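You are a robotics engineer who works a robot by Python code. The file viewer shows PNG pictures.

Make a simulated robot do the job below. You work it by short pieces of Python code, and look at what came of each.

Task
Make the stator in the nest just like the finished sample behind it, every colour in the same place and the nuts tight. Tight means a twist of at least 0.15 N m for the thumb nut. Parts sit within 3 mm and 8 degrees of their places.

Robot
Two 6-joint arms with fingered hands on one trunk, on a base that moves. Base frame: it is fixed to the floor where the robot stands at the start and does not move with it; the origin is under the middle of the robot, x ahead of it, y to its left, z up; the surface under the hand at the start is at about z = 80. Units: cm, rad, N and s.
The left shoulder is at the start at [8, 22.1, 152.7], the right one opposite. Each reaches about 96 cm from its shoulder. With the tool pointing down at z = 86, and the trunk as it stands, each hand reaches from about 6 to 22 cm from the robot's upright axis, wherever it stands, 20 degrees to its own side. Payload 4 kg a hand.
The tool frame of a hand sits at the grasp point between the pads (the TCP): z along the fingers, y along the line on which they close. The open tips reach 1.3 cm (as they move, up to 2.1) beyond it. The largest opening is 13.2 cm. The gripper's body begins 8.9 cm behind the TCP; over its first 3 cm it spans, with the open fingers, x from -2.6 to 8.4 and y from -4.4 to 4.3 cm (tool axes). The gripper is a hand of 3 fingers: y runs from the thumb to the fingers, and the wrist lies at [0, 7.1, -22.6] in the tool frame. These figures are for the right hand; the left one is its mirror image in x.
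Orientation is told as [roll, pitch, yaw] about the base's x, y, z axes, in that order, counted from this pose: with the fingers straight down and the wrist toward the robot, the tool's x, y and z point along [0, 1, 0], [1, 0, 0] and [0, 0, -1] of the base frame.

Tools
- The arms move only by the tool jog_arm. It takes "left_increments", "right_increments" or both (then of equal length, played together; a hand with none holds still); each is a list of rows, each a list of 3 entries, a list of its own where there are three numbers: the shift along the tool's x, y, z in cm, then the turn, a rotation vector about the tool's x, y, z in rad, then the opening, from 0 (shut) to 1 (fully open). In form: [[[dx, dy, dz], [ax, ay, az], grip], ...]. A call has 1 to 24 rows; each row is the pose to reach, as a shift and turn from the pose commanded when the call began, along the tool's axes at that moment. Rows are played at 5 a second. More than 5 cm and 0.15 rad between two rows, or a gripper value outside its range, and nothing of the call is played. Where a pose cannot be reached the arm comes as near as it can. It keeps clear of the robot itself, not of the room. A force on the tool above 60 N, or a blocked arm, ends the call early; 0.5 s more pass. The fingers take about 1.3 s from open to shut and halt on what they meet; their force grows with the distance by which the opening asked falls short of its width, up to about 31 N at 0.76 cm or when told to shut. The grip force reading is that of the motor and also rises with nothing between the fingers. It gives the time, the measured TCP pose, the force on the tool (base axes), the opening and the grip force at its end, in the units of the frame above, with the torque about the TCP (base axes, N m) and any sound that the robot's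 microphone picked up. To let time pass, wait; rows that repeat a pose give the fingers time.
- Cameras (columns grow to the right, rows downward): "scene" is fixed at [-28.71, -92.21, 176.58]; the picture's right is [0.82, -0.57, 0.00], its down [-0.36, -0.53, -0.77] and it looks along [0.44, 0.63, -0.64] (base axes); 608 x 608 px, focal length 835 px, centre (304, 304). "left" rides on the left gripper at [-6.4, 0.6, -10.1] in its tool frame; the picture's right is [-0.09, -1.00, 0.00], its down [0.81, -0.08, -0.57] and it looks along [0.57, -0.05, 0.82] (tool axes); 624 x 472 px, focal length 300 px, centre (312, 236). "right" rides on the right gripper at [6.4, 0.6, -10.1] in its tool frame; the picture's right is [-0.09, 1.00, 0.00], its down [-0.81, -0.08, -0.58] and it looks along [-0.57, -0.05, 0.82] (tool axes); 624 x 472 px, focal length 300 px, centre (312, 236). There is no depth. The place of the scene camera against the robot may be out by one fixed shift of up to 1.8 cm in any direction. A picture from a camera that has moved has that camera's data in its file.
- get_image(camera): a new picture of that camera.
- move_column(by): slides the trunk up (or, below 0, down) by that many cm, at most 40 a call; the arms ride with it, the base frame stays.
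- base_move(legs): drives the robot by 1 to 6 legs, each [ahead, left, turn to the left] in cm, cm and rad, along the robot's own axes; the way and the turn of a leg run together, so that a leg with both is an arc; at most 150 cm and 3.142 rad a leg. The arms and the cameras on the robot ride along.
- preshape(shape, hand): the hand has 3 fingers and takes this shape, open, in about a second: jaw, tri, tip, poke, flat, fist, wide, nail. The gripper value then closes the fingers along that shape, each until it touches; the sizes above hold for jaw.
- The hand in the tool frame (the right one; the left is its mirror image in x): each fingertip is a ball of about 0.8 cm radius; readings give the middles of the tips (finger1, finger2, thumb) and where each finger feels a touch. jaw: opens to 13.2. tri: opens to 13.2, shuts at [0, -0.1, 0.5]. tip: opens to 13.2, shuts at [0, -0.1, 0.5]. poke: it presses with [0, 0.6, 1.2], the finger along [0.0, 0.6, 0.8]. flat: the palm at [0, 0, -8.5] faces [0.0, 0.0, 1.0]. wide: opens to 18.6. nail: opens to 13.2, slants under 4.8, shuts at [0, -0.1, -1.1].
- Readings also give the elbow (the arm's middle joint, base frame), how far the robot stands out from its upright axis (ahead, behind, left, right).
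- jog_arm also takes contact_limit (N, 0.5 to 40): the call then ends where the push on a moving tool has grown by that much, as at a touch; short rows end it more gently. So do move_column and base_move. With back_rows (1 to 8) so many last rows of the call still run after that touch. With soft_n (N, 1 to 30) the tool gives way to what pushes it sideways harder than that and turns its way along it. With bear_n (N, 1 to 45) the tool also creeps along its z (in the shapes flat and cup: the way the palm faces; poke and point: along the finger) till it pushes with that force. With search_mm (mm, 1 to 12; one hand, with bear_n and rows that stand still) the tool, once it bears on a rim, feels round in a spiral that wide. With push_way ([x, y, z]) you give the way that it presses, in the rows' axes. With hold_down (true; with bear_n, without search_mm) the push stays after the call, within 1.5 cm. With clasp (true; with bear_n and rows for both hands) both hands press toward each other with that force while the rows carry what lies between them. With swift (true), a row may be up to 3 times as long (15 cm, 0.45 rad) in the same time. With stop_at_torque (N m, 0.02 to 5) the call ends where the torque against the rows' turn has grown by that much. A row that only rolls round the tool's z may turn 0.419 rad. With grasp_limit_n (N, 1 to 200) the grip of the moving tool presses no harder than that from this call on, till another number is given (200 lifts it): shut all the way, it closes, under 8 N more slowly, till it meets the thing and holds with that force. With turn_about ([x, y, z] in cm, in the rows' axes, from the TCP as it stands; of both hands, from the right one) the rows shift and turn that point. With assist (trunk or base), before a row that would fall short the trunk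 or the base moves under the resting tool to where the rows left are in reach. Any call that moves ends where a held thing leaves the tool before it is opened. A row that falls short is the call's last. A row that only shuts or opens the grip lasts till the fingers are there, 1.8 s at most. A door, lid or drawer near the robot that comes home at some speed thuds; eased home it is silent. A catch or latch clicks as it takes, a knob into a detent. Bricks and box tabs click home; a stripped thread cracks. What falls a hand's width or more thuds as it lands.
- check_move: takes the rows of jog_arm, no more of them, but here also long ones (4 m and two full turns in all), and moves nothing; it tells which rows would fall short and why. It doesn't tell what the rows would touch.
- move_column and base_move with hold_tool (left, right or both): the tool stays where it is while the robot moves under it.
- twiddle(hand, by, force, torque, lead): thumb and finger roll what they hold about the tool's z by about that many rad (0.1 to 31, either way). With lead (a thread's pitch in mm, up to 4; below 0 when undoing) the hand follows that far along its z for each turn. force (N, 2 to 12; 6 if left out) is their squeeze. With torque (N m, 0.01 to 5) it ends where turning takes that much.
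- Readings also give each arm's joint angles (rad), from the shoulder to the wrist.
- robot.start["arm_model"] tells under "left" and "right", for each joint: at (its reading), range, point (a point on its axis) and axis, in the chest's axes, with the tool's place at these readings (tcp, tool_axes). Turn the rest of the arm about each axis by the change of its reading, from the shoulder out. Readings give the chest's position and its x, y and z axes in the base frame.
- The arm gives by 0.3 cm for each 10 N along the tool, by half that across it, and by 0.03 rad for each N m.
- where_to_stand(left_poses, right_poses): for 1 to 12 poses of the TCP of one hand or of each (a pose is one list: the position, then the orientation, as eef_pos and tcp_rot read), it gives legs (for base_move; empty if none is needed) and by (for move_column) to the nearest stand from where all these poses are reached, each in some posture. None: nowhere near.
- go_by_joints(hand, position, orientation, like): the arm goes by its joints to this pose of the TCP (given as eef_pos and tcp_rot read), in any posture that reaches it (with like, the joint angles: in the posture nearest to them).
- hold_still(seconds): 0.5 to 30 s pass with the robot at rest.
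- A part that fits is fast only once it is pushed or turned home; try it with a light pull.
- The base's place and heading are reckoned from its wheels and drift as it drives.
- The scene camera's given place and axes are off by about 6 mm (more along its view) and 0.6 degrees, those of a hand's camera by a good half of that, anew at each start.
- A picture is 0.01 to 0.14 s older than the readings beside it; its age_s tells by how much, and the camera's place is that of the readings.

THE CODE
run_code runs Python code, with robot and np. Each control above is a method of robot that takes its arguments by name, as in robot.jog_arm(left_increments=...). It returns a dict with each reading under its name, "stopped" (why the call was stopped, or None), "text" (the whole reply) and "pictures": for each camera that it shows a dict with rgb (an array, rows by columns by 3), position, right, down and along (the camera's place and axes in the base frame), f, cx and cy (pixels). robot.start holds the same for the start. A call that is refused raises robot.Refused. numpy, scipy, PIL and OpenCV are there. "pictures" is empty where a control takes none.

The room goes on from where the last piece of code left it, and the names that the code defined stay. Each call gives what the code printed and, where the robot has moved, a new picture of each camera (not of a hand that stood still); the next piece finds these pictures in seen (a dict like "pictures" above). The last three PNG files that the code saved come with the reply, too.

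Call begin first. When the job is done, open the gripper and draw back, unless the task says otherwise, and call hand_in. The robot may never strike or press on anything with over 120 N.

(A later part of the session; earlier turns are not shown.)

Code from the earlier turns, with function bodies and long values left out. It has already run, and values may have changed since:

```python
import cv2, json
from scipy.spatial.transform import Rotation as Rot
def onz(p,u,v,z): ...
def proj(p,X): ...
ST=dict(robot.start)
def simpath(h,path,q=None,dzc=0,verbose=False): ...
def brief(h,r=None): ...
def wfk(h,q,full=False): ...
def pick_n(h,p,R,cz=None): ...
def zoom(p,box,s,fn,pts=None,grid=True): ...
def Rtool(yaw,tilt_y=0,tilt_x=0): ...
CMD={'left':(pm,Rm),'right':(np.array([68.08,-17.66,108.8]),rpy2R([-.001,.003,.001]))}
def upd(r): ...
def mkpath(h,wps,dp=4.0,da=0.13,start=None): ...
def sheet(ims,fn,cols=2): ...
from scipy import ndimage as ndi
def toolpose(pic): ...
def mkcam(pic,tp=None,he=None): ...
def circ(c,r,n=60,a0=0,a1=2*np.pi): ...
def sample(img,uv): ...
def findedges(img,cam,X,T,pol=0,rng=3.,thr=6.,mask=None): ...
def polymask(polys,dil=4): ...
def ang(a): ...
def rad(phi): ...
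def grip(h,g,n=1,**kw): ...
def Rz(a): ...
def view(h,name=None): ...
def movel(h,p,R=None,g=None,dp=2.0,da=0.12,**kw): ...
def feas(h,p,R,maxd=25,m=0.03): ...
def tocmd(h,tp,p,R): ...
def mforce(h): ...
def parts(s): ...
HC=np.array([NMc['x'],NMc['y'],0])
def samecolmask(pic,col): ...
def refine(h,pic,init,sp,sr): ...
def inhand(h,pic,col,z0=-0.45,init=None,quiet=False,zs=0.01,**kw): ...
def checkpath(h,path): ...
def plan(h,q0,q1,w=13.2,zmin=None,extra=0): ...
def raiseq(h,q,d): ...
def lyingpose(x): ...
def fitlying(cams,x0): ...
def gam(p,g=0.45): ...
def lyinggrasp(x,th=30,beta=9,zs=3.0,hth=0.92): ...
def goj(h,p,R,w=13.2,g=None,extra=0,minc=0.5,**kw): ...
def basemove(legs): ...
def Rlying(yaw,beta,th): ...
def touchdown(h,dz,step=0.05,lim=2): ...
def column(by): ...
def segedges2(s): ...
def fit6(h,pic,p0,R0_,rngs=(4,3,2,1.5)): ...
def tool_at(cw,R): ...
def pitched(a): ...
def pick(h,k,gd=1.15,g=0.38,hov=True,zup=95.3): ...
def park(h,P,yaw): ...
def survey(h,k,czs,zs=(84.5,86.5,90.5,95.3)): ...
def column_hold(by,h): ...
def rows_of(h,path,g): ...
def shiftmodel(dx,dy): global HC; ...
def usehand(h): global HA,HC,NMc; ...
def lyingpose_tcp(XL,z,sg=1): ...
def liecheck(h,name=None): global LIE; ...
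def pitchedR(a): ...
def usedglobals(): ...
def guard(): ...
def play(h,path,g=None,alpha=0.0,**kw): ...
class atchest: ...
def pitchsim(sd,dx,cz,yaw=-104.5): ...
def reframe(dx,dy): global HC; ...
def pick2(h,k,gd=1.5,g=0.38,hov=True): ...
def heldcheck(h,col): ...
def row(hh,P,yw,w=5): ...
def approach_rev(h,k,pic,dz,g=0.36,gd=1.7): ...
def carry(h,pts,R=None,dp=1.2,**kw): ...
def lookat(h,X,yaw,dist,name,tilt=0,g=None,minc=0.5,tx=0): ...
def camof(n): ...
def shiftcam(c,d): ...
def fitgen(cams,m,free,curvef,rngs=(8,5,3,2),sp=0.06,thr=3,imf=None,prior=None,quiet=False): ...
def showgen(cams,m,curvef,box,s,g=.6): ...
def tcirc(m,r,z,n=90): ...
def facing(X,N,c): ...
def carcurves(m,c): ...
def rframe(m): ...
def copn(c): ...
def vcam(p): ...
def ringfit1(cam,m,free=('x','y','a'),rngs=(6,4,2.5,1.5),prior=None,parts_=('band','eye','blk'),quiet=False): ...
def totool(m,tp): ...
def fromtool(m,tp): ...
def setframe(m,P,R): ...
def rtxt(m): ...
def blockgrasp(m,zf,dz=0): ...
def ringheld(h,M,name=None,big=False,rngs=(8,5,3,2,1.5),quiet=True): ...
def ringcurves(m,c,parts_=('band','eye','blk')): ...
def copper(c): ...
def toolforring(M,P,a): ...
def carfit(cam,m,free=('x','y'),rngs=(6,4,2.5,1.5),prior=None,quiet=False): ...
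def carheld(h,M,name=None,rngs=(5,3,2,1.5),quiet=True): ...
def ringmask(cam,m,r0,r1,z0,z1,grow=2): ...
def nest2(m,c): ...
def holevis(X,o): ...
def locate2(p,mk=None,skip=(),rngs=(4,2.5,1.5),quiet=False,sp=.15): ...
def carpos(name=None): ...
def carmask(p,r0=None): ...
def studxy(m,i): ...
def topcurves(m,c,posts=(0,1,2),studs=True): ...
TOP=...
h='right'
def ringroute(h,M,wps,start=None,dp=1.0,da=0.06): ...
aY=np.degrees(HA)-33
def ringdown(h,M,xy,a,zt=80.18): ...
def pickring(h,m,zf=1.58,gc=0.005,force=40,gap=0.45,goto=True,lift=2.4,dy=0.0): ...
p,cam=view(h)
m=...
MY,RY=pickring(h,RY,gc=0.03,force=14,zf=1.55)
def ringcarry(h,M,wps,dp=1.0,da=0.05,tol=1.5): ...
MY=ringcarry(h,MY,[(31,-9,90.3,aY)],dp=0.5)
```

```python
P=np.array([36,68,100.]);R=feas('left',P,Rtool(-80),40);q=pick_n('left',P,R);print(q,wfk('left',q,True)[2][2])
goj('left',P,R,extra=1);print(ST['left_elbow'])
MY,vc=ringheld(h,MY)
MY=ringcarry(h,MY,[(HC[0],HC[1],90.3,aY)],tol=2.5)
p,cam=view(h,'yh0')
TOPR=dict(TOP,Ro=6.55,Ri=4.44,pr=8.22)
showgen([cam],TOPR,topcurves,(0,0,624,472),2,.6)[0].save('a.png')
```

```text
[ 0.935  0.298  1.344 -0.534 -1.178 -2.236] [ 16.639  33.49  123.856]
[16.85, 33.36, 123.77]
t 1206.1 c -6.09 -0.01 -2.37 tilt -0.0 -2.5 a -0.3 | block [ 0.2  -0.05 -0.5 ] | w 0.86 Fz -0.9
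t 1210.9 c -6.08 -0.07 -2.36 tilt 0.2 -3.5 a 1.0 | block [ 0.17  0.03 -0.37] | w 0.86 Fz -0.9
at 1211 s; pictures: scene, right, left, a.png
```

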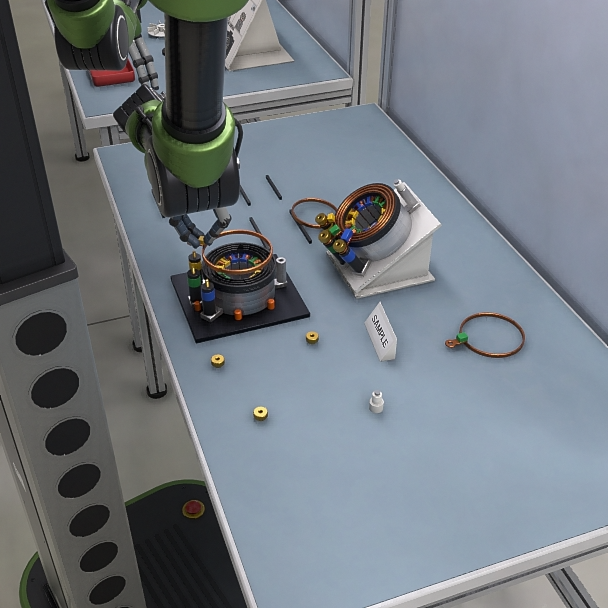

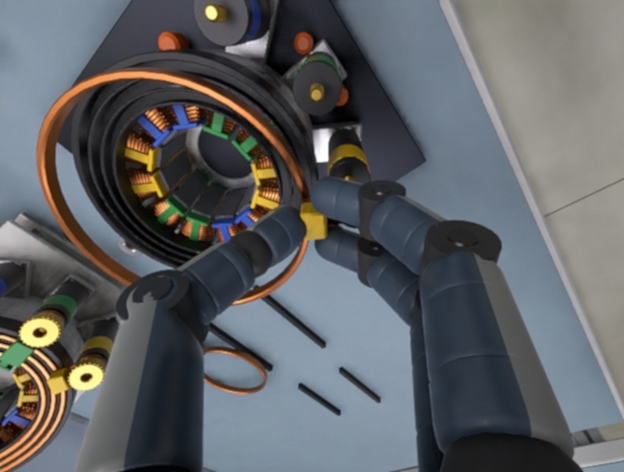

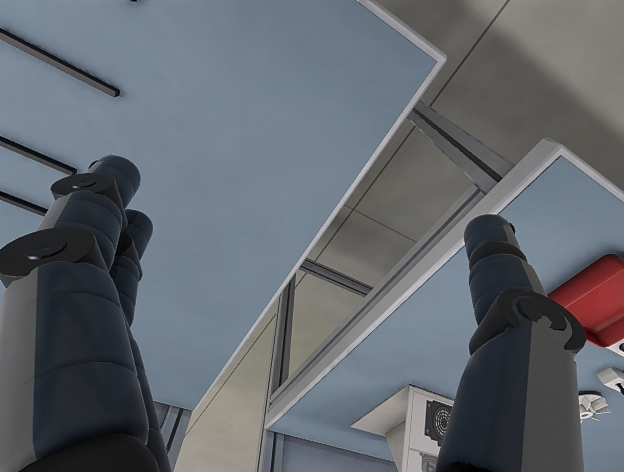

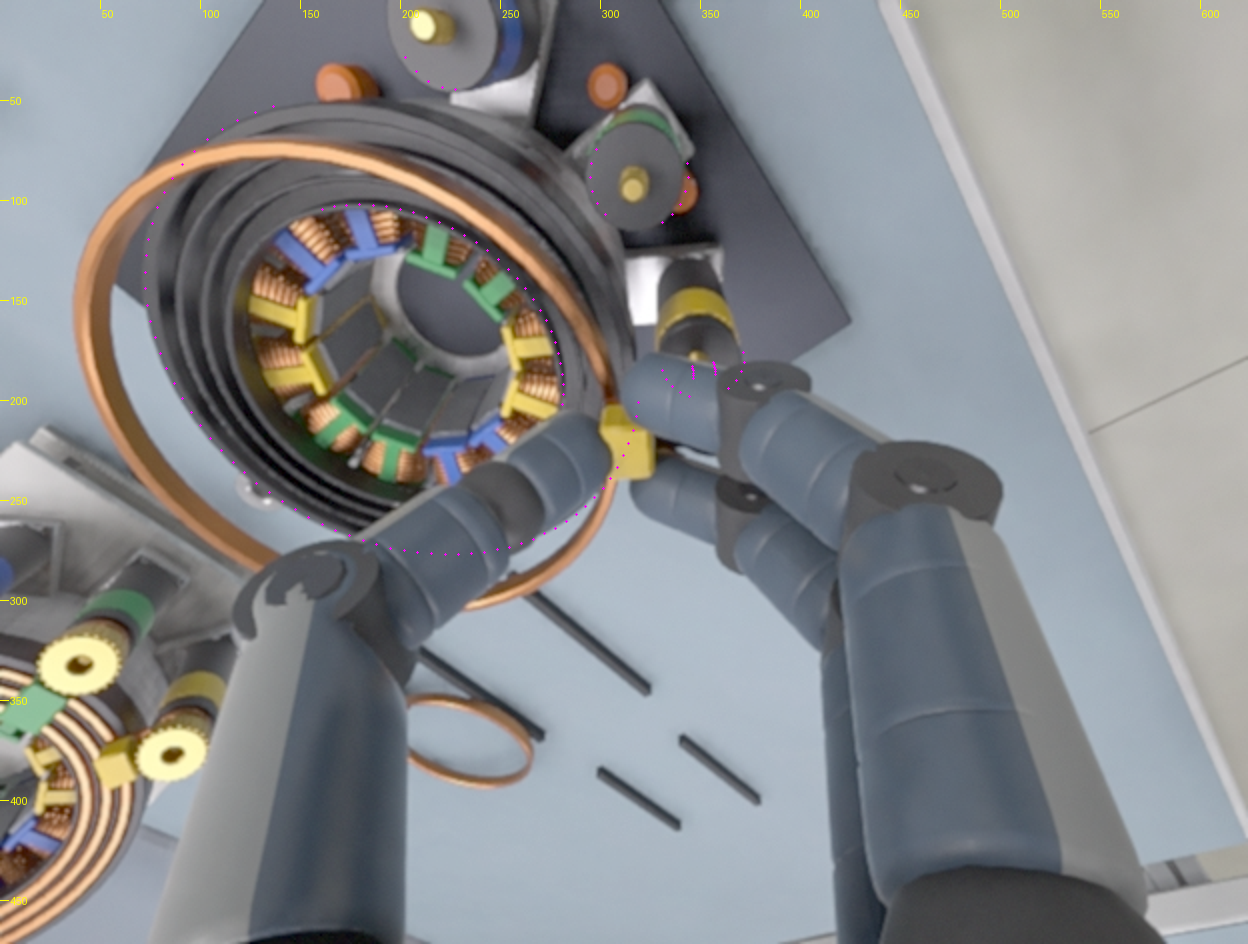

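```python
def findridge(img,cam,X,T,rng=2.,thr=1.0,mask=None):
    uv=proj(cam,X);t=proj(cam,X+0.01*T)-uv;t/=np.linalg.norm(t,axis=1)[:,None]+1e-12;n=np.c_[t[:,1],-t[:,0]]
    s=np.arange(-rng-4,rng+4.01,0.25);prof=0
    for k in(-2,-1,0,1,2): prof=prof+sample(img,uv[:,None]+n[:,None]*s[None,:,None]+k*t[:,None])/5
    g=-ndi.gaussian_filter1d(prof,4,axis=1,order=2)*16;g=g[:,16:-16];ss=s[16:-16]
    j=np.argmax(g*(1-0.3*(ss/rng)**2),1);i=np.arange(len(j));j2=np.clip(j,1,len(ss)-2);a,b,c=g[i,j2-1],g[i,j2],g[i,j2+1];den=a-2*b+c
    d=ss[j2]+np.clip(0.5*(a-c)/np.where(den<-1e-9,den,-1e9),-1,1)*.25;H,W=img.shape
    ok=(j>0)&(j<len(ss)-1)&(b>thr)&(uv[:,0]>5)&(uv[:,0]<W-5)&(uv[:,1]>5)&(uv[:,1]<H-5)
    if mask is not None: ok&=sample(mask,uv)<0.1
    return uv+n*d[:,None],n,ok
_fe0=globals().get('_fe0',findedges)
def findedges(img,cam,X,T,pol=0,rng=3.,thr=6.,mask=None):
    if isinstance(pol,str): return findridge(img,cam,X,T,rng,1.0,mask)
    return _fe0(img,cam,X,T,pol,rng,thr,mask)
RINGS_IN=[]
def stat(m,c):
    d=np.array([m['dx'],m['dy'],m['dz']]);c2=shiftcam(c,-d);t=m['T'];cv={}
    for k,(X,T,pl,vis) in topcurves(t,c2).items(): cv[k]=(X+d,T,pl,vis)
    mm=dict(t,x=HC[0]+t['cx'],y=HC[1]+t['cy'])
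    X,T,N=tcirc(mm,t['Ri'],t['hb']);cv['ib']=(X+d,T,None,facing(X,N,c2)<-.25)
    for k,r in(('w1',t['w1']),('w2',t['w2'])):
        if k in m.get('skip',()): continue
        X,T,N=tcirc(mm,r,t['H']);cv[k]=(X+d,T,'ridge',np.ones(len(X),bool))
    for i in range(3):
        S=studxy(t,i);X,T=circ(S+[0,0,t['pz']],t['pR'],24);N=np.c_[T[:,1],-T[:,0],T[:,2]]
    return cv
def statloc(p,mk,T,rngs=(5,3,2,1.5),quiet=True,skip=(),sp=.15):
    tp=toolpose(p);cam=mkcam(p,tp);cam['mask']=np.maximum(p['mask'],mk)
    m,cs=fitgen([cam],dict(dx=0.,dy=0.,dz=0.,T=T,skip=skip),['dx','dy','dz'],stat,rngs=rngs,sp=1e-3,prior=dict(dx=sp,dy=sp,dz=sp),quiet=quiet,thr=3)
    return tp[0]-[m['dx'],m['dy'],m['dz']],tp[1]
def bandmask(cam,M,grow=2):
    mk=ringmask(cam,M,M['R']-M['t'],M['R']+M['t'],-.13,M['H'],grow);P,R=rframe(M)
    B=np.array([[x,y,z] for x in(M['b0'],M['xe']+.9) for y in(-.9,.9) for z in(.7,M['hb'])])@R.T+P
    return np.maximum(mk,polymask([cv2.convexHull(proj(cam,B).astype(np.float32))[:,0]],1))
TOPR.update(w1=5.10,w2=5.70,hb=0.57,z=86.25)
Mref=dict(MY);Mref.update(x=-6.09,y=-0.01,z=-2.37,rx=0.,ry=np.radians(-2.5),a=np.radians(-0.3))
def lin(c):
    f=c['rgb'].astype(float);return f[...,0]-f[...,2]
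for nm,c in(('ref',vc),('now',vcam(p))):
    for imf in(copn,lin):
        m,_=fitgen([c],Mref,['x','y','z','rx','ry','a'],ringcurves,rngs=(4,2.5,1.5),imf=imf,sp=1e-3,prior=dict(x=.3,y=.3,z=.15,rx=.05,ry=.08,a=.03),quiet=True);print(nm,imf.__name__,rtxt(m))
tp=statloc(p,bandmask(vcam(p),Mref),TOPR,quiet=False);print(tp[0]-CMD[h][0],rtxt(fromtool(Mref,tp)))
c=mkcam(p,tp);im=showgen([c],dict(dx=0,dy=0,dz=0,T=TOPR),stat,(20,0,400,320),3,.6)[0];im.save('a.png')
sheet([showgen([c_],Mref,ringcurves,(20,50,400,320),2,.7)[0] for c_ in(vc,vcam(p))],'b.png')
```

```text
ref copn c -6.09 -0.01 -2.37 tilt -0.0 -2.5 a -0.3
ref lin c -6.09 -0.01 -2.37 tilt -0.3 -2.3 a -0.5
now copn c -6.09 -0.07 -2.38 tilt 0.2 -3.4 a 0.7
now lin c -6.08 -0.05 -2.41 tilt -0.2 -3.3 a 0.5
{'ot': (27, 0.28), 'it': (25, 0.91), 'p0': (10, 0.32), 'p1': (5, 0.91), 'p2': (1, 1.24), 'ib': (23, 0.33), 'w1': (38, 0.12), 'w2': (33, 0.2)}
{'dx': (0.131, 0.01), 'dy': (-0.033, 0.006), 'dz': (0.013, 0.012)}
[-0.148  0.095 -0.089] c 28.73 11.32 90.18 tilt -0.1 0.1 a 132.5
at 1211 s; pictures: a.png, b.png
```

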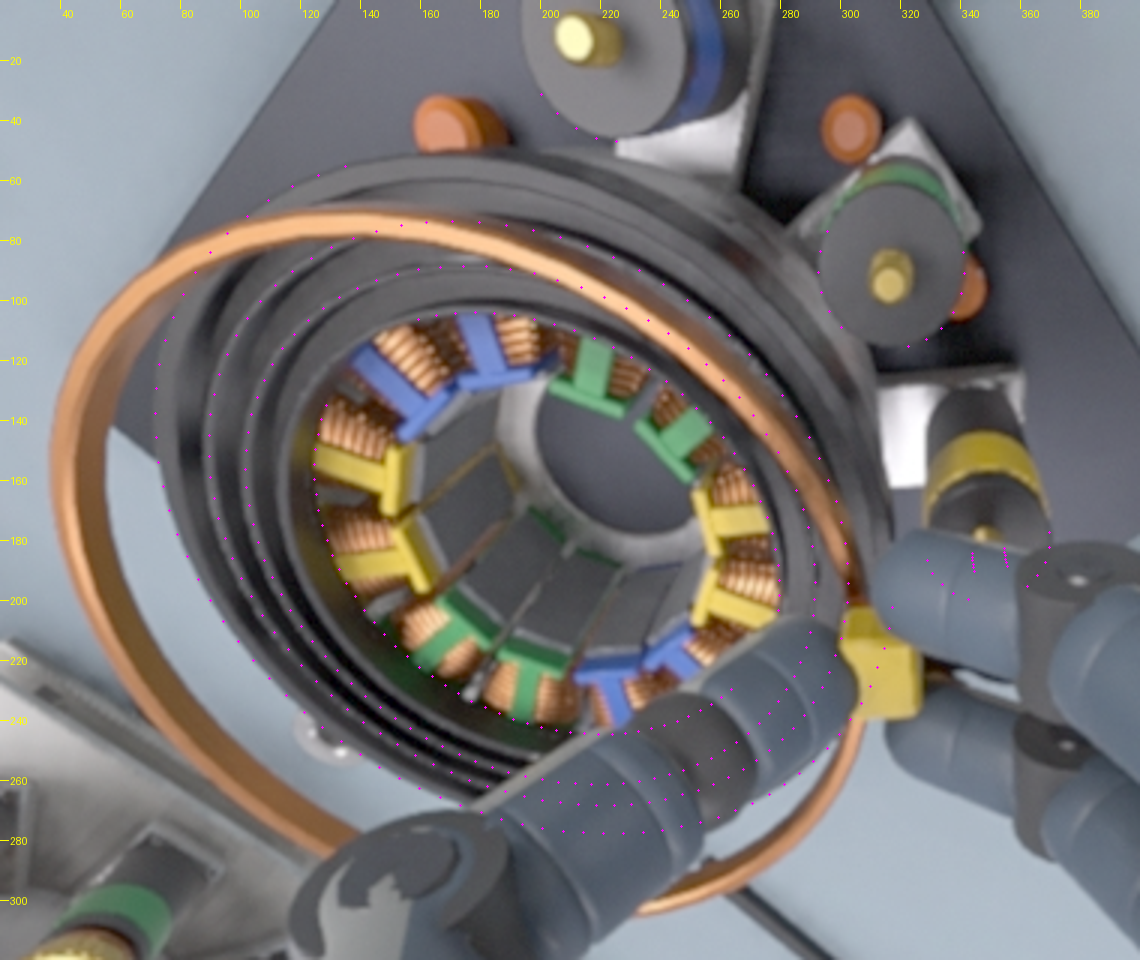

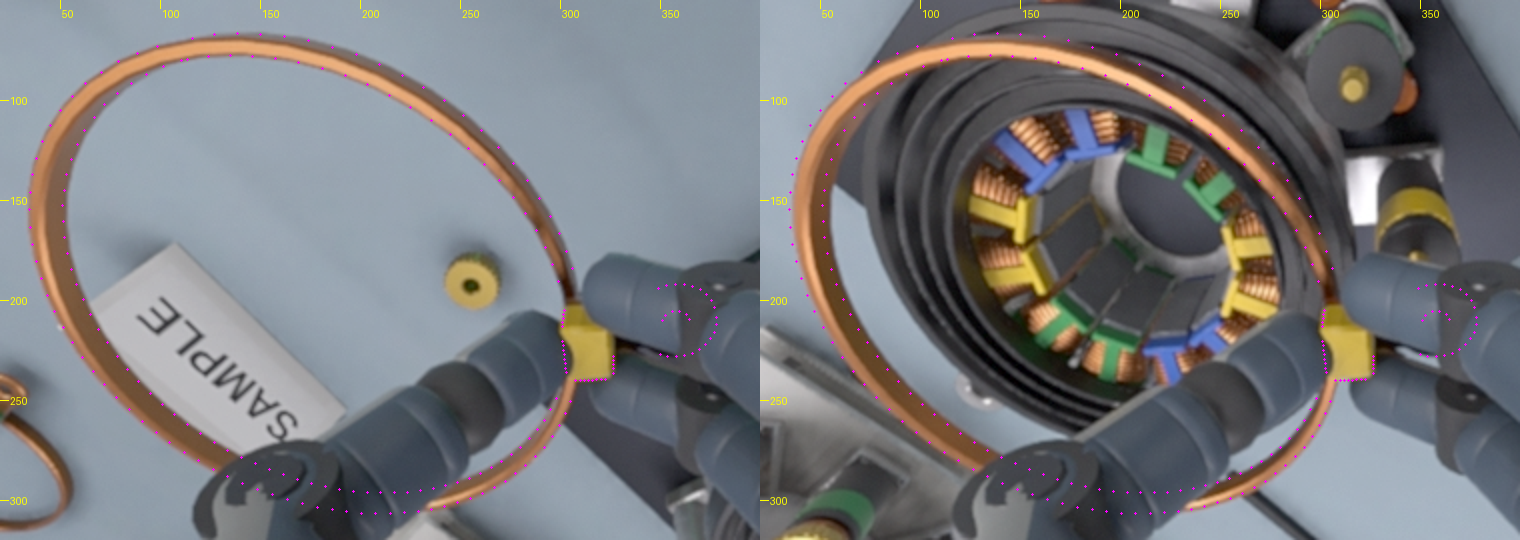

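```python
def blkpt(M): return np.array([(M['b0']+M['b1'])/2,0,1.6])
def withblk(m):
    R=Rot.from_rotvec([m['rx'],m['ry'],0]).as_matrix()@Rz(m['a']);P=np.array([m['bx'],m['by'],m['bz']])-R@blkpt(m);return dict(m,x=P[0],y=P[1],z=P[2])
def setblk(M):
    P,R=rframe(M);b=P+R@blkpt(M);return dict(M,bx=b[0],by=b[1],bz=b[2])
def heldcurves(m,c):
    cv=ringcurves(withblk(m),c);cv.pop('ob');return cv
def ringheld2(p,M,B):
    m=dict(M,bx=B[0],by=B[1],bz=B[2])
    m,_=fitgen([vcam(p)],m,['bx','by','bz','rx','ry','a'],heldcurves,rngs=(5,3,2,1.5),imf=lin,sp=1e-3,prior=dict(bx=.01,by=.01,bz=.004,rx=.05,ry=.08,a=.03),quiet=True)
    return withblk(m)
m_,_=fitgen([vc],setblk(Mref),['bx','by','bz','rx','ry','a'],heldcurves,rngs=(3,2,1.5),imf=lin,sp=1e-3,prior=dict(bx=.1,by=.1,bz=.004,rx=.05,ry=.08,a=.03),quiet=True)
BY=np.array([m_['bx'],m_['by'],m_['bz']]);print(BY,rtxt(withblk(m_)))
def ringpos(h,M,B,T,si,name=None,skip=()):
    p,cam=view(h,name);M=ringheld2(p,M,B);mk=bandmask(vcam(p),M)
    for Q in RINGS_IN: mk=np.maximum(mk,bandmask(cam,Q,3))
    tp=statloc(p,mk,T,skip=skip);W=fromtool(M,tp);P,R=rframe(W);C=HC+[T['cx'],T['cy'],0];S=studxy(T,si);er=(S-C)/np.linalg.norm(S-C);et=np.array([-er[1],er[0],0])
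    e=P+R@[0,0,-.1]-C;ee=P+R@[M['xe'],0,.8]-S;n=R[:,2]
    print('held',rtxt(M),'| ring rad %.3f tan %.3f z %.2f tilt r %.1f t %.1f | eye rad %.3f tan %.3f | seen-cmd'%(e@er,e@et,P[2],np.degrees(n@er),np.degrees(n@et),ee@er,ee@et),(tp[0]-CMD[h][0]).round(2),'F',ST[h+'_wrist_force'])
    return M,p,tp,W
def ringgo(h,M,tp,T,si,z,step=0.2,dr=0.,dt=0.,**kw):
    C=HC+[T['cx'],T['cy'],0];S=studxy(T,si);a=np.arctan2(*(S-C)[1::-1])
    P,R=toolforring(M,C+ang(a)*dr+ang(a+np.pi/2)*dt+[0,0,z],a-dt/8.2);pc,Rc=tocmd(h,tp,P,R);p0=CMD[h][0]
    return play(h,mkpath(h,[(np.r_[pc[:2],max(p0[2],pc[2])],Rc),(pc,Rc)],step,0.02)+[(pc,Rc)],**kw)
MY,p,tp,W=ringpos(h,MY,BY,TOPR,2)
for z in(89.2,88.65):
    r=ringgo(h,MY,tp,TOPR,2,z,contact_limit=2.5);MY,p,tp,W=ringpos(h,MY,BY,TOPR,2)
def ringshow(p,tp,M,T,fn='a.png'):
    c=mkcam(p,tp);box=(10,20,400,330) if p['h']=='right' else (224,20,614,330)
    W=fromtool(M,tp)
    def both(m,c_): cv=stat(dict(dx=0,dy=0,dz=0,T=T),c_);cv.update({'r'+k:v for k,v in ringcurves(W,c_).items()});return cv
    showgen([c],{},both,box,3,.6)[0].save(fn)
ringshow(p,tp,MY,TOPR)
```

```text
[ 0.196 -0.048 -0.494] c -6.09 -0.01 -2.37 tilt -0.1 -2.5 a -0.4
held c -6.10 -0.06 -2.40 tilt -0.6 -2.8 a 0.0 | ring rad 0.160 tan 0.043 z 90.16 tilt r -0.3 t 0.4 | eye rad 0.194 tan 0.071 | seen-cmd [-0.16  0.1  -0.08] F [-0.3, 0.5, -0.5]
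held c -6.09 -0.07 -2.41 tilt -0.4 -2.9 a 0.1 | ring rad -0.091 tan -0.074 z 89.27 tilt r 0.0 t 0.3 | eye rad -0.053 tan -0.041 | seen-cmd [-0.06  0.06 -0.01] F [-0.1, -0.4, -0.1]
held c -6.08 -0.07 -2.42 tilt -0.2 -2.9 a 0.1 | ring rad 0.026 tan 0.156 z 88.69 tilt r -0.1 t -0.5 | eye rad 0.063 tan 0.183 | seen-cmd [-0.2  -0.04  0.04] F [-0.3, 0.2, -0.9]
at 1215 s; pictures: scene, right, a.png
```

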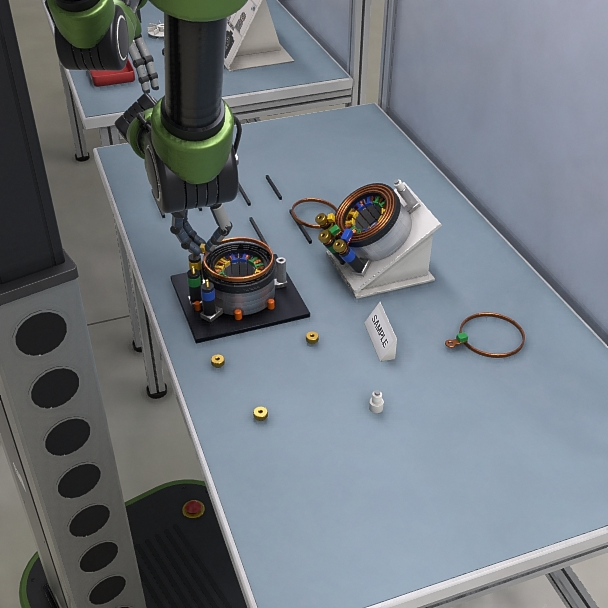

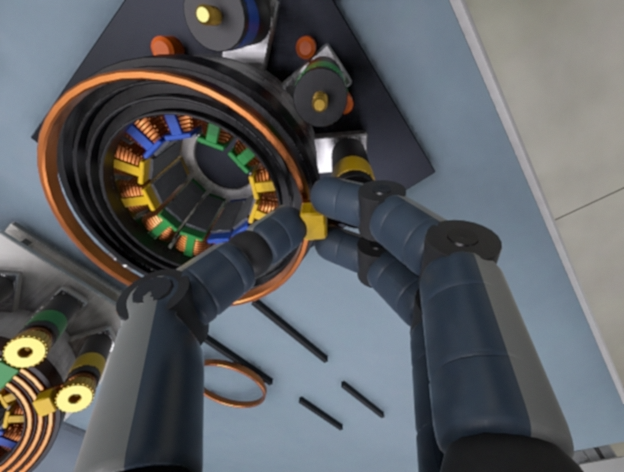

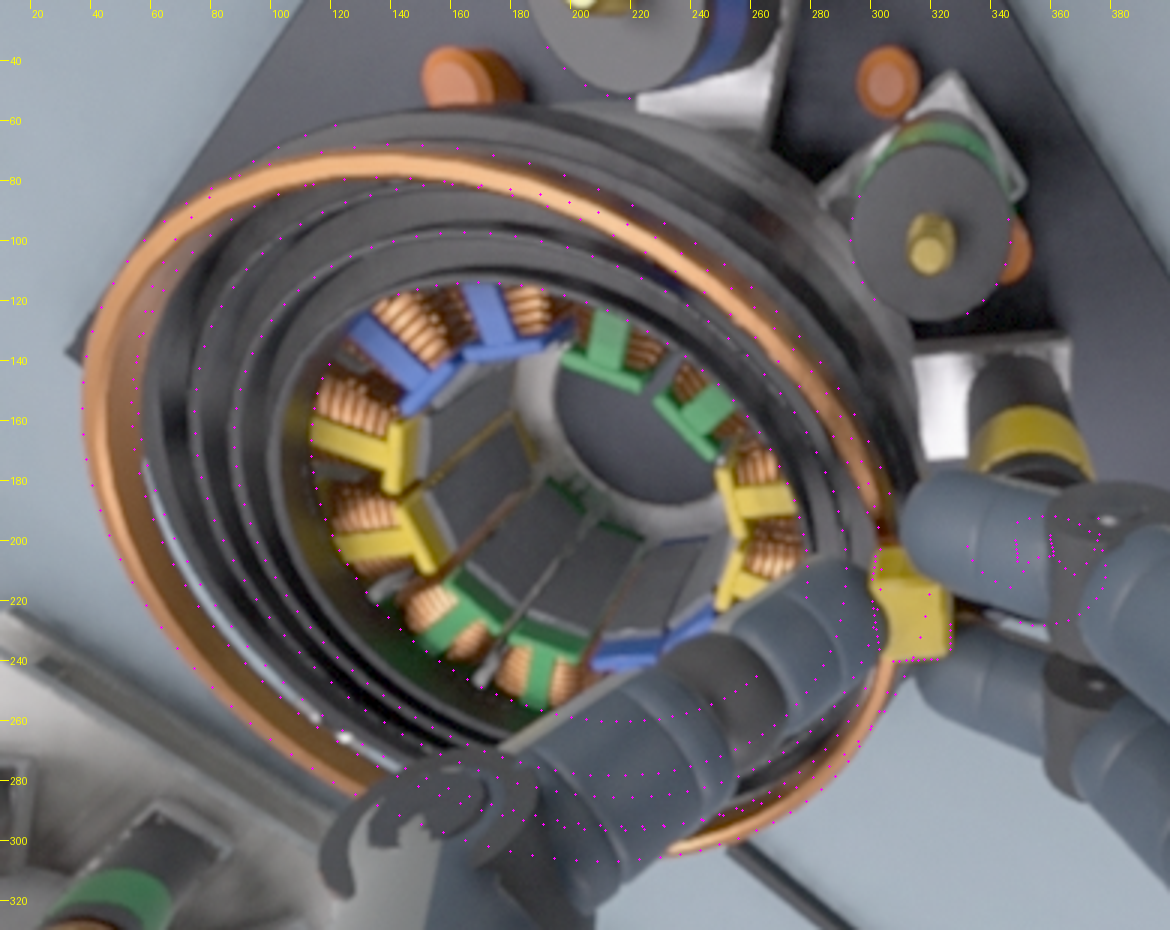

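```python
def ringerr(W,T,si):
    P,R=rframe(W);C=HC+[T['cx'],T['cy'],0];S=studxy(T,si);e=(P+R@[0,0,-.1]-C)*[1,1,0];ee=(P+R@[W['xe'],0,.8]-S)*[1,1,0];return e,ee
def nudge(h,d,step=0.1,hold=2,**kw):
    pc,Rc=CMD[h];return play(h,mkpath(h,[(pc+d,Rc)],step)+[(pc+d,Rc)]*hold,**kw)
for i in range(3):
    e,ee=ringerr(W,TOPR,2);d=(e+ee)/2
    if np.linalg.norm(d)<0.035: break
    nudge(h,-0.85*d+[0,0,88.55-W['z']]);MY,p,tp,W=ringpos(h,MY,BY,TOPR,2)
ringshow(p,tp,MY,TOPR)
```

```text
held c -6.08 -0.07 -2.42 tilt -0.1 -3.0 a 0.1 | ring rad -0.010 tan -0.061 z 88.61 tilt r -0.2 t -0.6 | eye rad 0.026 tan -0.035 | seen-cmd [-0.14  0.01  0.1 ] F [0.4, -0.3, -1.6]
held c -6.08 -0.07 -2.42 tilt -0.2 -3.0 a 0.1 | ring rad -0.037 tan -0.128 z 88.54 tilt r -0.2 t -0.4 | eye rad -0.002 tan -0.102 | seen-cmd [-0.05  0.06  0.09] F [0.5, 0.0, -0.8]
held c -6.08 -0.07 -2.42 tilt -0.2 -3.0 a 0.1 | ring rad 0.050 tan 0.084 z 88.58 tilt r -0.1 t -0.5 | eye rad 0.086 tan 0.119 | seen-cmd [-0.19  0.04  0.11] F [-0.1, 1.2, -0.8]
at 1218 s; pictures: scene, a.png
```

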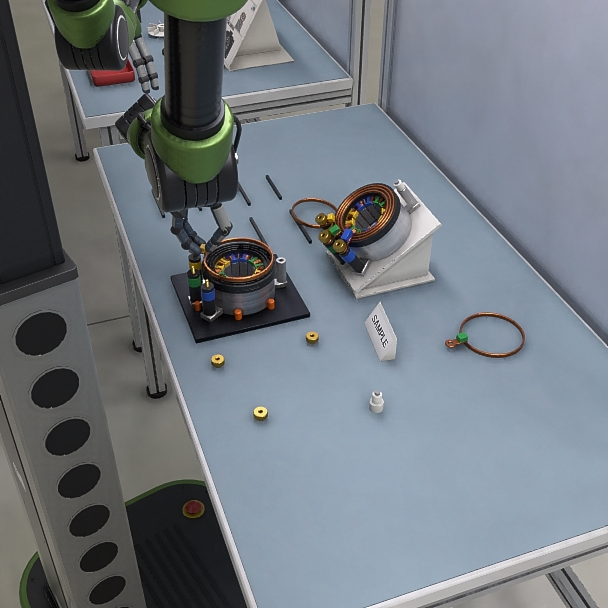

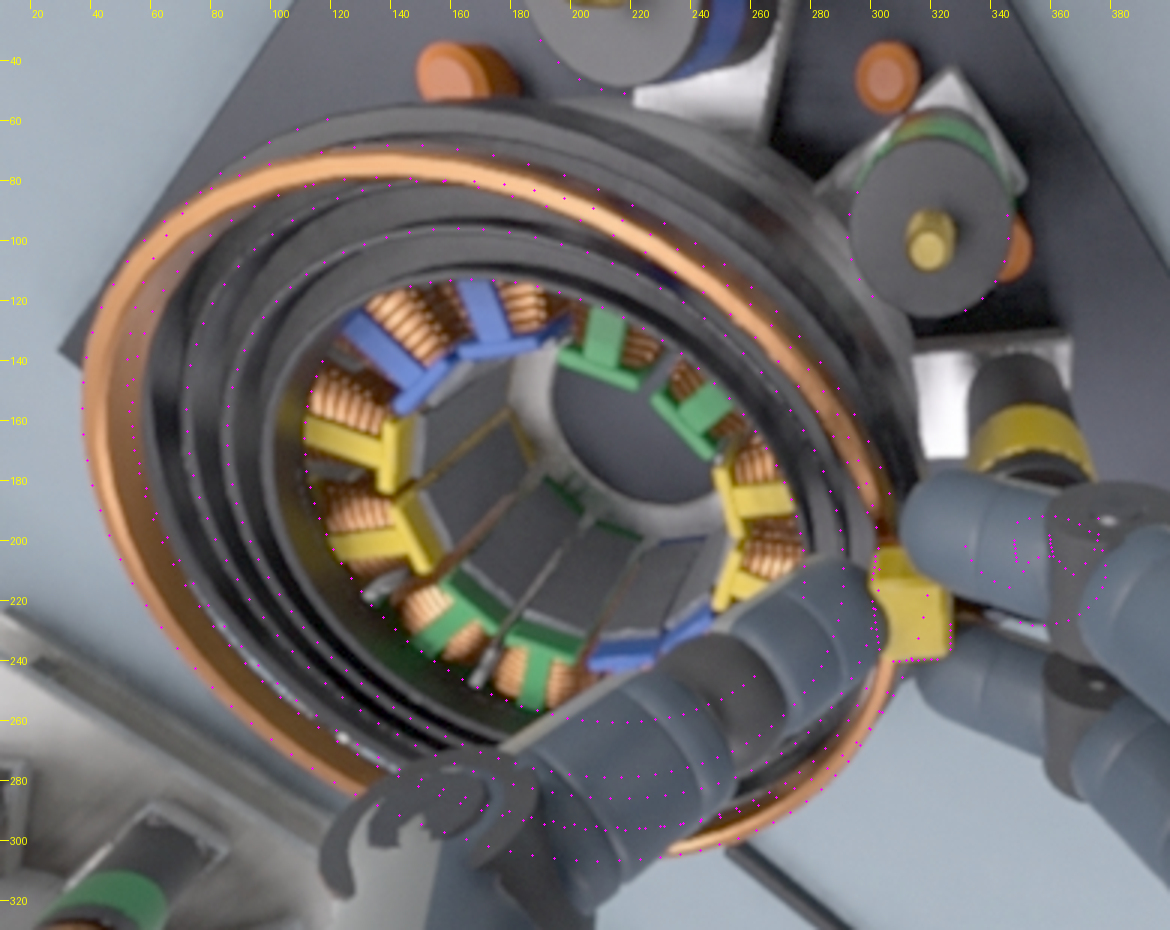

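```python
for i in range(2): MY,p,tp,W=ringpos(h,MY,BY,TOPR,2)
upd(robot.hold_still(seconds=1));MY,p,tp,W=ringpos(h,MY,BY,TOPR,2)
play(h,[CMD[h]]*2);MY,p,tp,W=ringpos(h,MY,BY,TOPR,2)
e,ee=ringerr(W,TOPR,2);d=(e+ee)/2;print(d)
nudge(h,-0.6*d);MY,p,tp,W=ringpos(h,MY,BY,TOPR,2)
upd(robot.hold_still(seconds=1));MY,p,tp,W=ringpos(h,MY,BY,TOPR,2)
```

```text
held c -6.08 -0.07 -2.42 tilt -0.2 -3.0 a 0.2 | ring rad 0.051 tan 0.084 z 88.58 tilt r -0.1 t -0.5 | eye rad 0.088 tan 0.120 | seen-cmd [-0.19  0.04  0.11] F [-0.1, 1.2, -0.8]
held c -6.08 -0.07 -2.42 tilt -0.1 -3.0 a 0.2 | ring rad 0.054 tan 0.085 z 88.58 tilt r -0.1 t -0.5 | eye rad 0.091 tan 0.121 | seen-cmd [-0.19  0.04  0.11] F [-0.1, 1.2, -0.8]
held c -6.08 -0.07 -2.42 tilt -0.3 -2.9 a 0.2 | ring rad 0.043 tan 0.063 z 88.58 tilt r -0.1 t -0.4 | eye rad 0.080 tan 0.101 | seen-cmd [-0.17  0.05  0.11] F [0.4, -0.4, -1.4]
held c -6.08 -0.07 -2.42 tilt -0.1 -3.0 a 0.2 | ring rad 0.036 tan 0.064 z 88.57 tilt r -0.1 t -0.6 | eye rad 0.072 tan 0.101 | seen-cmd [-0.17  0.04  0.1 ] F [-0.5, 0.6, -1.7]
[-0.097 -0.016  0.   ]
held c -6.08 -0.07 -2.42 tilt -0.1 -3.0 a 0.2 | ring rad -0.009 tan 0.050 z 88.53 tilt r -0.1 t -0.6 | eye rad 0.027 tan 0.089 | seen-cmd [-0.18  0.01  0.06] F [0.2, -0.4, -0.4]
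held c -6.08 -0.07 -2.42 tilt -0.2 -3.0 a 0.1 | ring rad -0.036 tan 0.041 z 88.50 tilt r -0.1 t -0.5 | eye rad 0.001 tan 0.077 | seen-cmd [-0.16 -0.01  0.04] F [-0.7, -0.3, -1.5]
at 1221 s; pictures: scene
```

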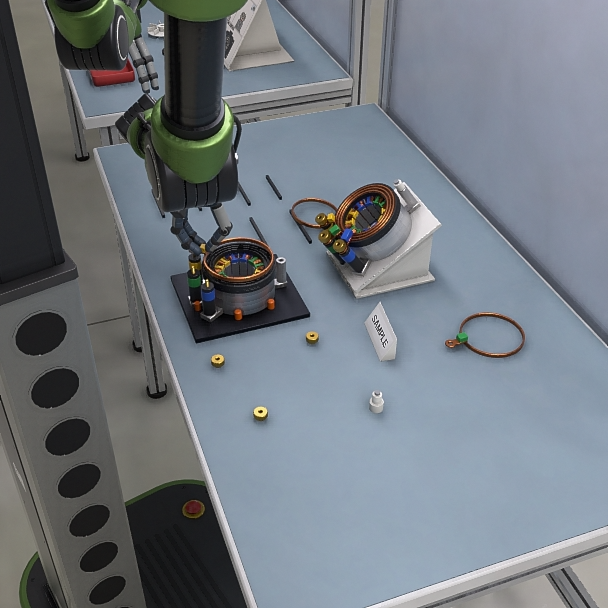

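```python
for zt in(88.2,87.98):
    e,ee=ringerr(W,TOPR,2);d=(e+ee)/2
    r=nudge(h,-0.6*d+[0,0,zt-W['z']],step=0.06,hold=3,contact_limit=2.5);MY,p,tp,W=ringpos(h,MY,BY,TOPR,2);print(mforce(h))
    if r['stopped']: break
ringshow(p,tp,MY,TOPR)
```

```text
held c -6.09 -0.07 -2.42 tilt -0.3 -2.9 a 0.1 | ring rad -0.037 tan 0.078 z 88.30 tilt r -0.1 t -0.3 | eye rad -0.001 tan 0.111 | seen-cmd [-0.21 -0.06  0.13] F [-0.5, 0.8, -1.8]
[-0.09  0.15 -0.8 ]
held c -6.08 -0.08 -2.43 tilt -0.4 -3.1 a 0.2 | ring rad 0.080 tan -0.029 z 87.90 tilt r -0.2 t -0.3 | eye rad 0.115 tan 0.008 | seen-cmd [-0.24  0.04  0.07] F [0.0, -0.2, -1.2]
[ 0.06 -0.2  -1.29]
at 1225 s; pictures: scene, right, a.png
```

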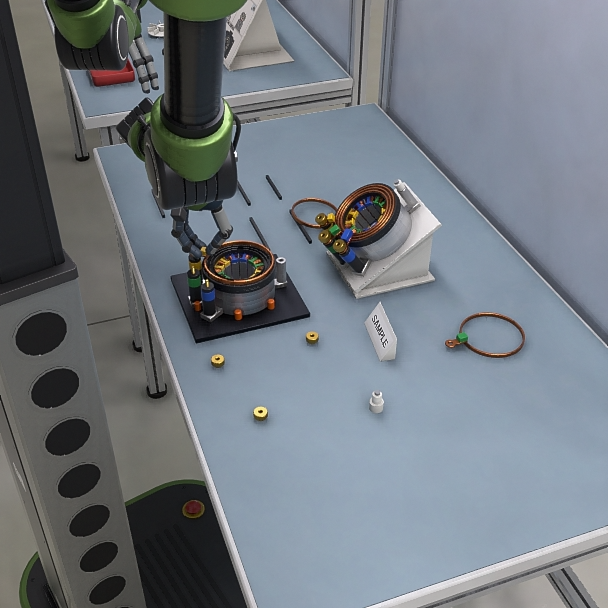

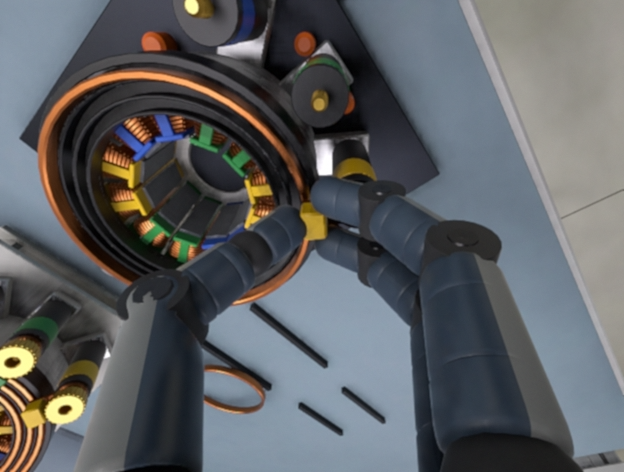

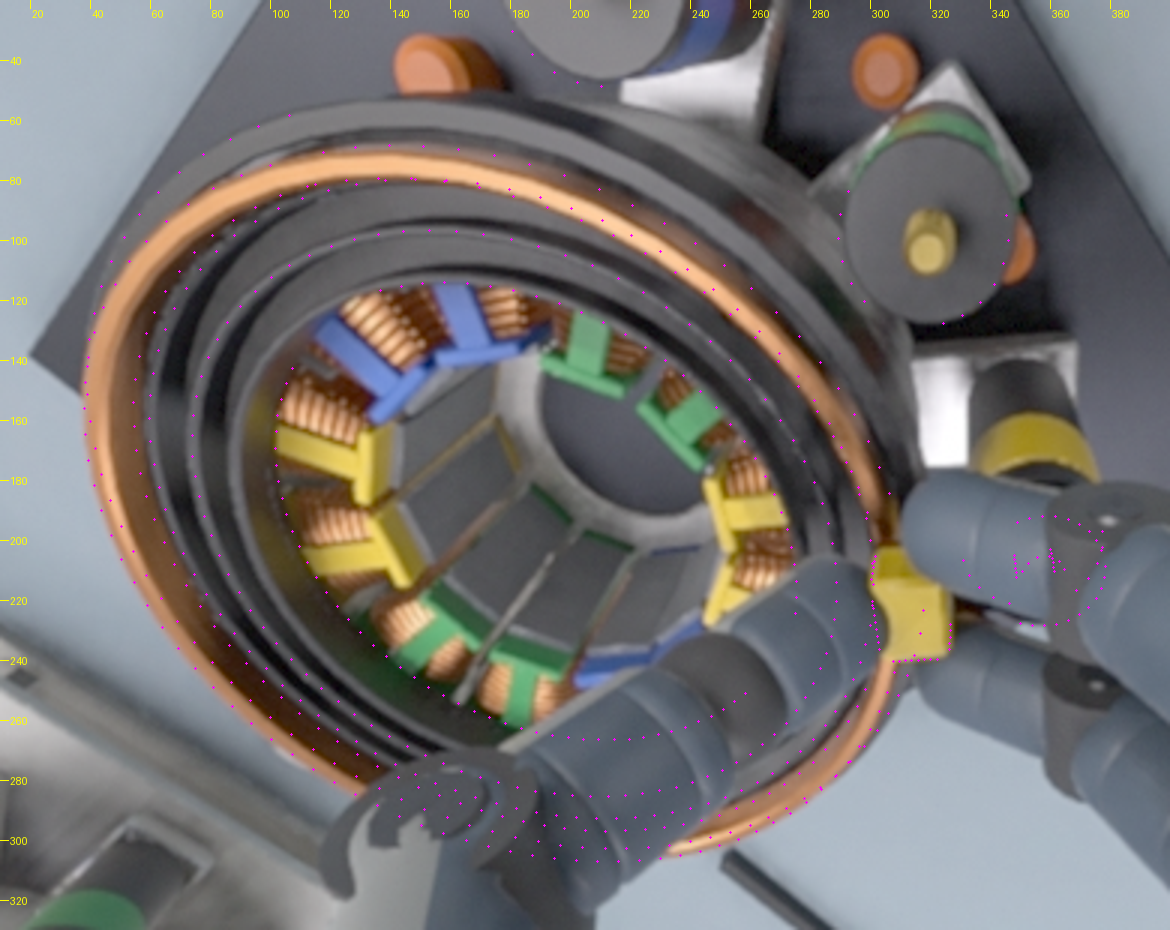

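```python
e,ee=ringerr(W,TOPR,2);nudge(h,-0.7*e+[0,0,0.03]);MY,p,tp,W=ringpos(h,MY,BY,TOPR,2)
for zt in(87.65,87.35):
    e,ee=ringerr(W,TOPR,2)
    r=nudge(h,-0.5*e+[0,0,zt-W['z']],step=0.06,hold=3,contact_limit=2.5);MY,p,tp,W=ringpos(h,MY,BY,TOPR,2);print(mforce(h))
    if r['stopped'] or mforce(h)[2]>0: break
ringshow(p,tp,MY,TOPR)
```

```text
held c -6.08 -0.08 -2.43 tilt -0.3 -3.1 a 0.2 | ring rad 0.041 tan -0.032 z 87.86 tilt r -0.2 t -0.4 | eye rad 0.075 tan 0.008 | seen-cmd [-0.23  0.07  0.  ] F [0.3, 0.9, -1.1]
held c -6.08 0.02 -2.37 tilt -1.7 -2.5 a -1.0 | ring rad -0.048 tan 0.139 z 87.84 tilt r 0.3 t 1.0 | eye rad -0.006 tan 0.020 | seen-cmd [-0.23 -0.02  0.13] F [0.1, 2.0, -0.8]
[-0.22  1.   -0.48]
held c -6.08 -0.05 -2.40 tilt -0.9 -2.8 a -0.2 | ring rad -0.013 tan -0.044 z 87.27 tilt r 0.1 t 0.3 | eye rad 0.027 tan -0.046 | seen-cmd [-0.21  0.01  0.07] F [-1.0, 0.2, -0.7]
[-0.38 -0.16 -0.96]
at 1230 s; pictures: scene, right, a.png
```

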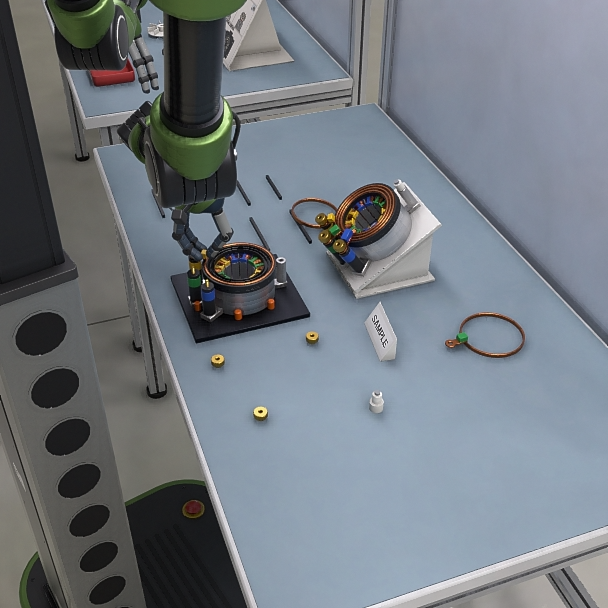

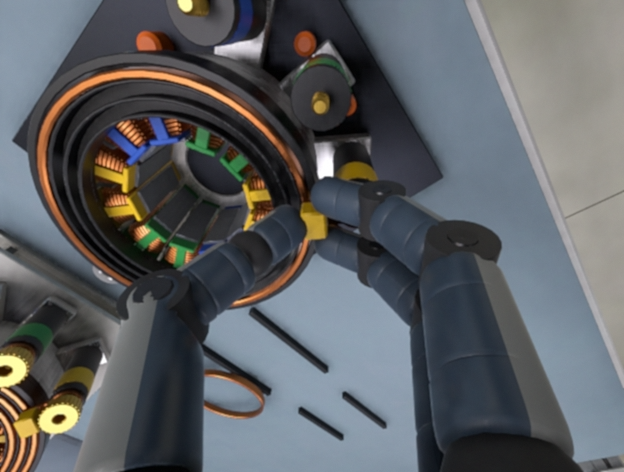

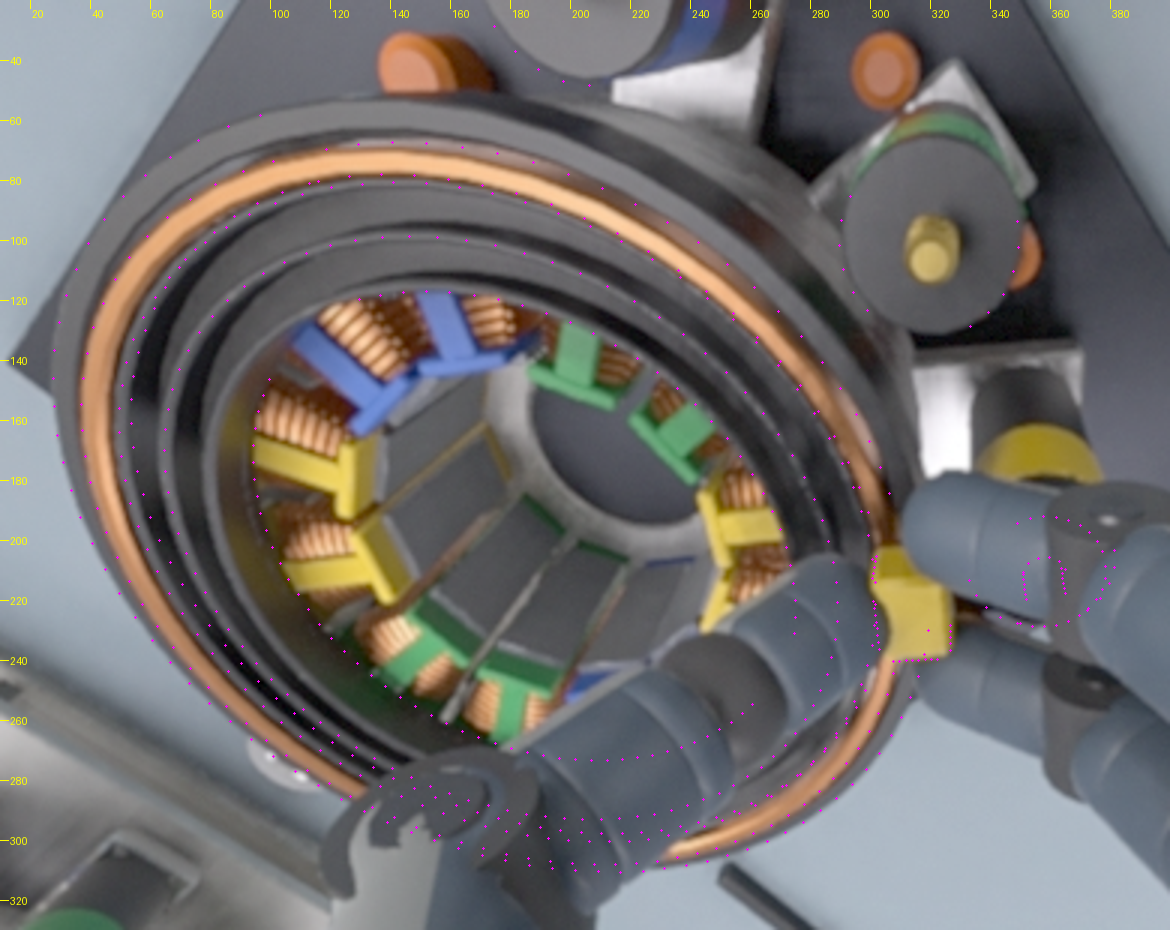

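```python
r=touchdown(h,0.35,step=0.04,lim=2);MY,p,tp,W=ringpos(h,MY,BY,TOPR,2)
movel(h,CMD[h][0]+[0,0,0.12]);grip(h,0.10,n=2);brief(h);print(ST[h+'_fingertips'])
movel(h,CMD[h][0]+[0,0,0.4],dp=0.1);brief(h)
movel(h,CMD[h][0]+[0,0,1.6],dp=0.2);brief(h)
movel(h,CMD[h][0]+[0,0,2.5]-rad(-33)*3,dp=0.6);grip(h,0.6)
p,cam=view(h,'ydone');zoom(gam(p,.6),(130,20,480,300),3.4,'a.png')
```

```text
>> ["stopped in row 6 (right hand): the force on the tool changed by as much as was asked; the commanded pose now lies on the row's line, as far along as the tool got"]
  stop/dev: stopped in row 6 (right hand): the force on the tool changed by as much as was asked; the commanded pose now lies on the row's line, as far along as the tool got [-0.159  0.002  0.23  -0.212 -0.088  0.309]
tcp [24.77 15.8  89.17] F [-0.6, -0.2, -0.2] tips z [np.float64(88.79), np.float64(88.69), np.float64(89.06)] touch [[0.75, 0.66, 0.42], [-0.64, 0.71, 0.39], [0.03, -0.31, 0.22]] [np.float64(88.73), np.float64(88.74), np.float64(88.97)] tips [[1.15, 0.95, 0.35], [-1.2, 0.94, 0.42], [-0.08, -1.04, 0.16]]
held c -6.08 -0.06 -2.39 tilt -1.1 -2.7 a -0.2 | ring rad -0.019 tan -0.045 z 87.25 tilt r 0.2 t 0.4 | eye rad 0.023 tan -0.042 | seen-cmd [-0.05  0.01  0.16] F [-0.6, -0.2, -0.2]
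right t 1233.3 pos [24.94, 15.62, 89.39] rpy [  0.7   3.  132.8] F [1.7, -1.4, 2.7] M [0.02, 0.01, 0.02] w 1.23 gf 0.0 stop None
[[1.23, 1.35, 0.56], [-1.24, 1.41, 0.55], [0.02, -1.63, 0.4]]
right t 1234.9 pos [24.89, 15.73, 89.65] rpy [  0.7   3.  132.8] F [-0.4, 0.0, 0.0] M [0.0, -0.01, 0.0] w 1.37 gf 0.1 stop None
right t 1237.1 pos [24.68, 15.75, 91.27] rpy [  0.7   3.  132.8] F [-0.7, 0.2, 1.0] M [0.03, 0.02, -0.02] w 1.31 gf 0.0 stop None
at 1240 s; pictures: scene, right, a.png
```

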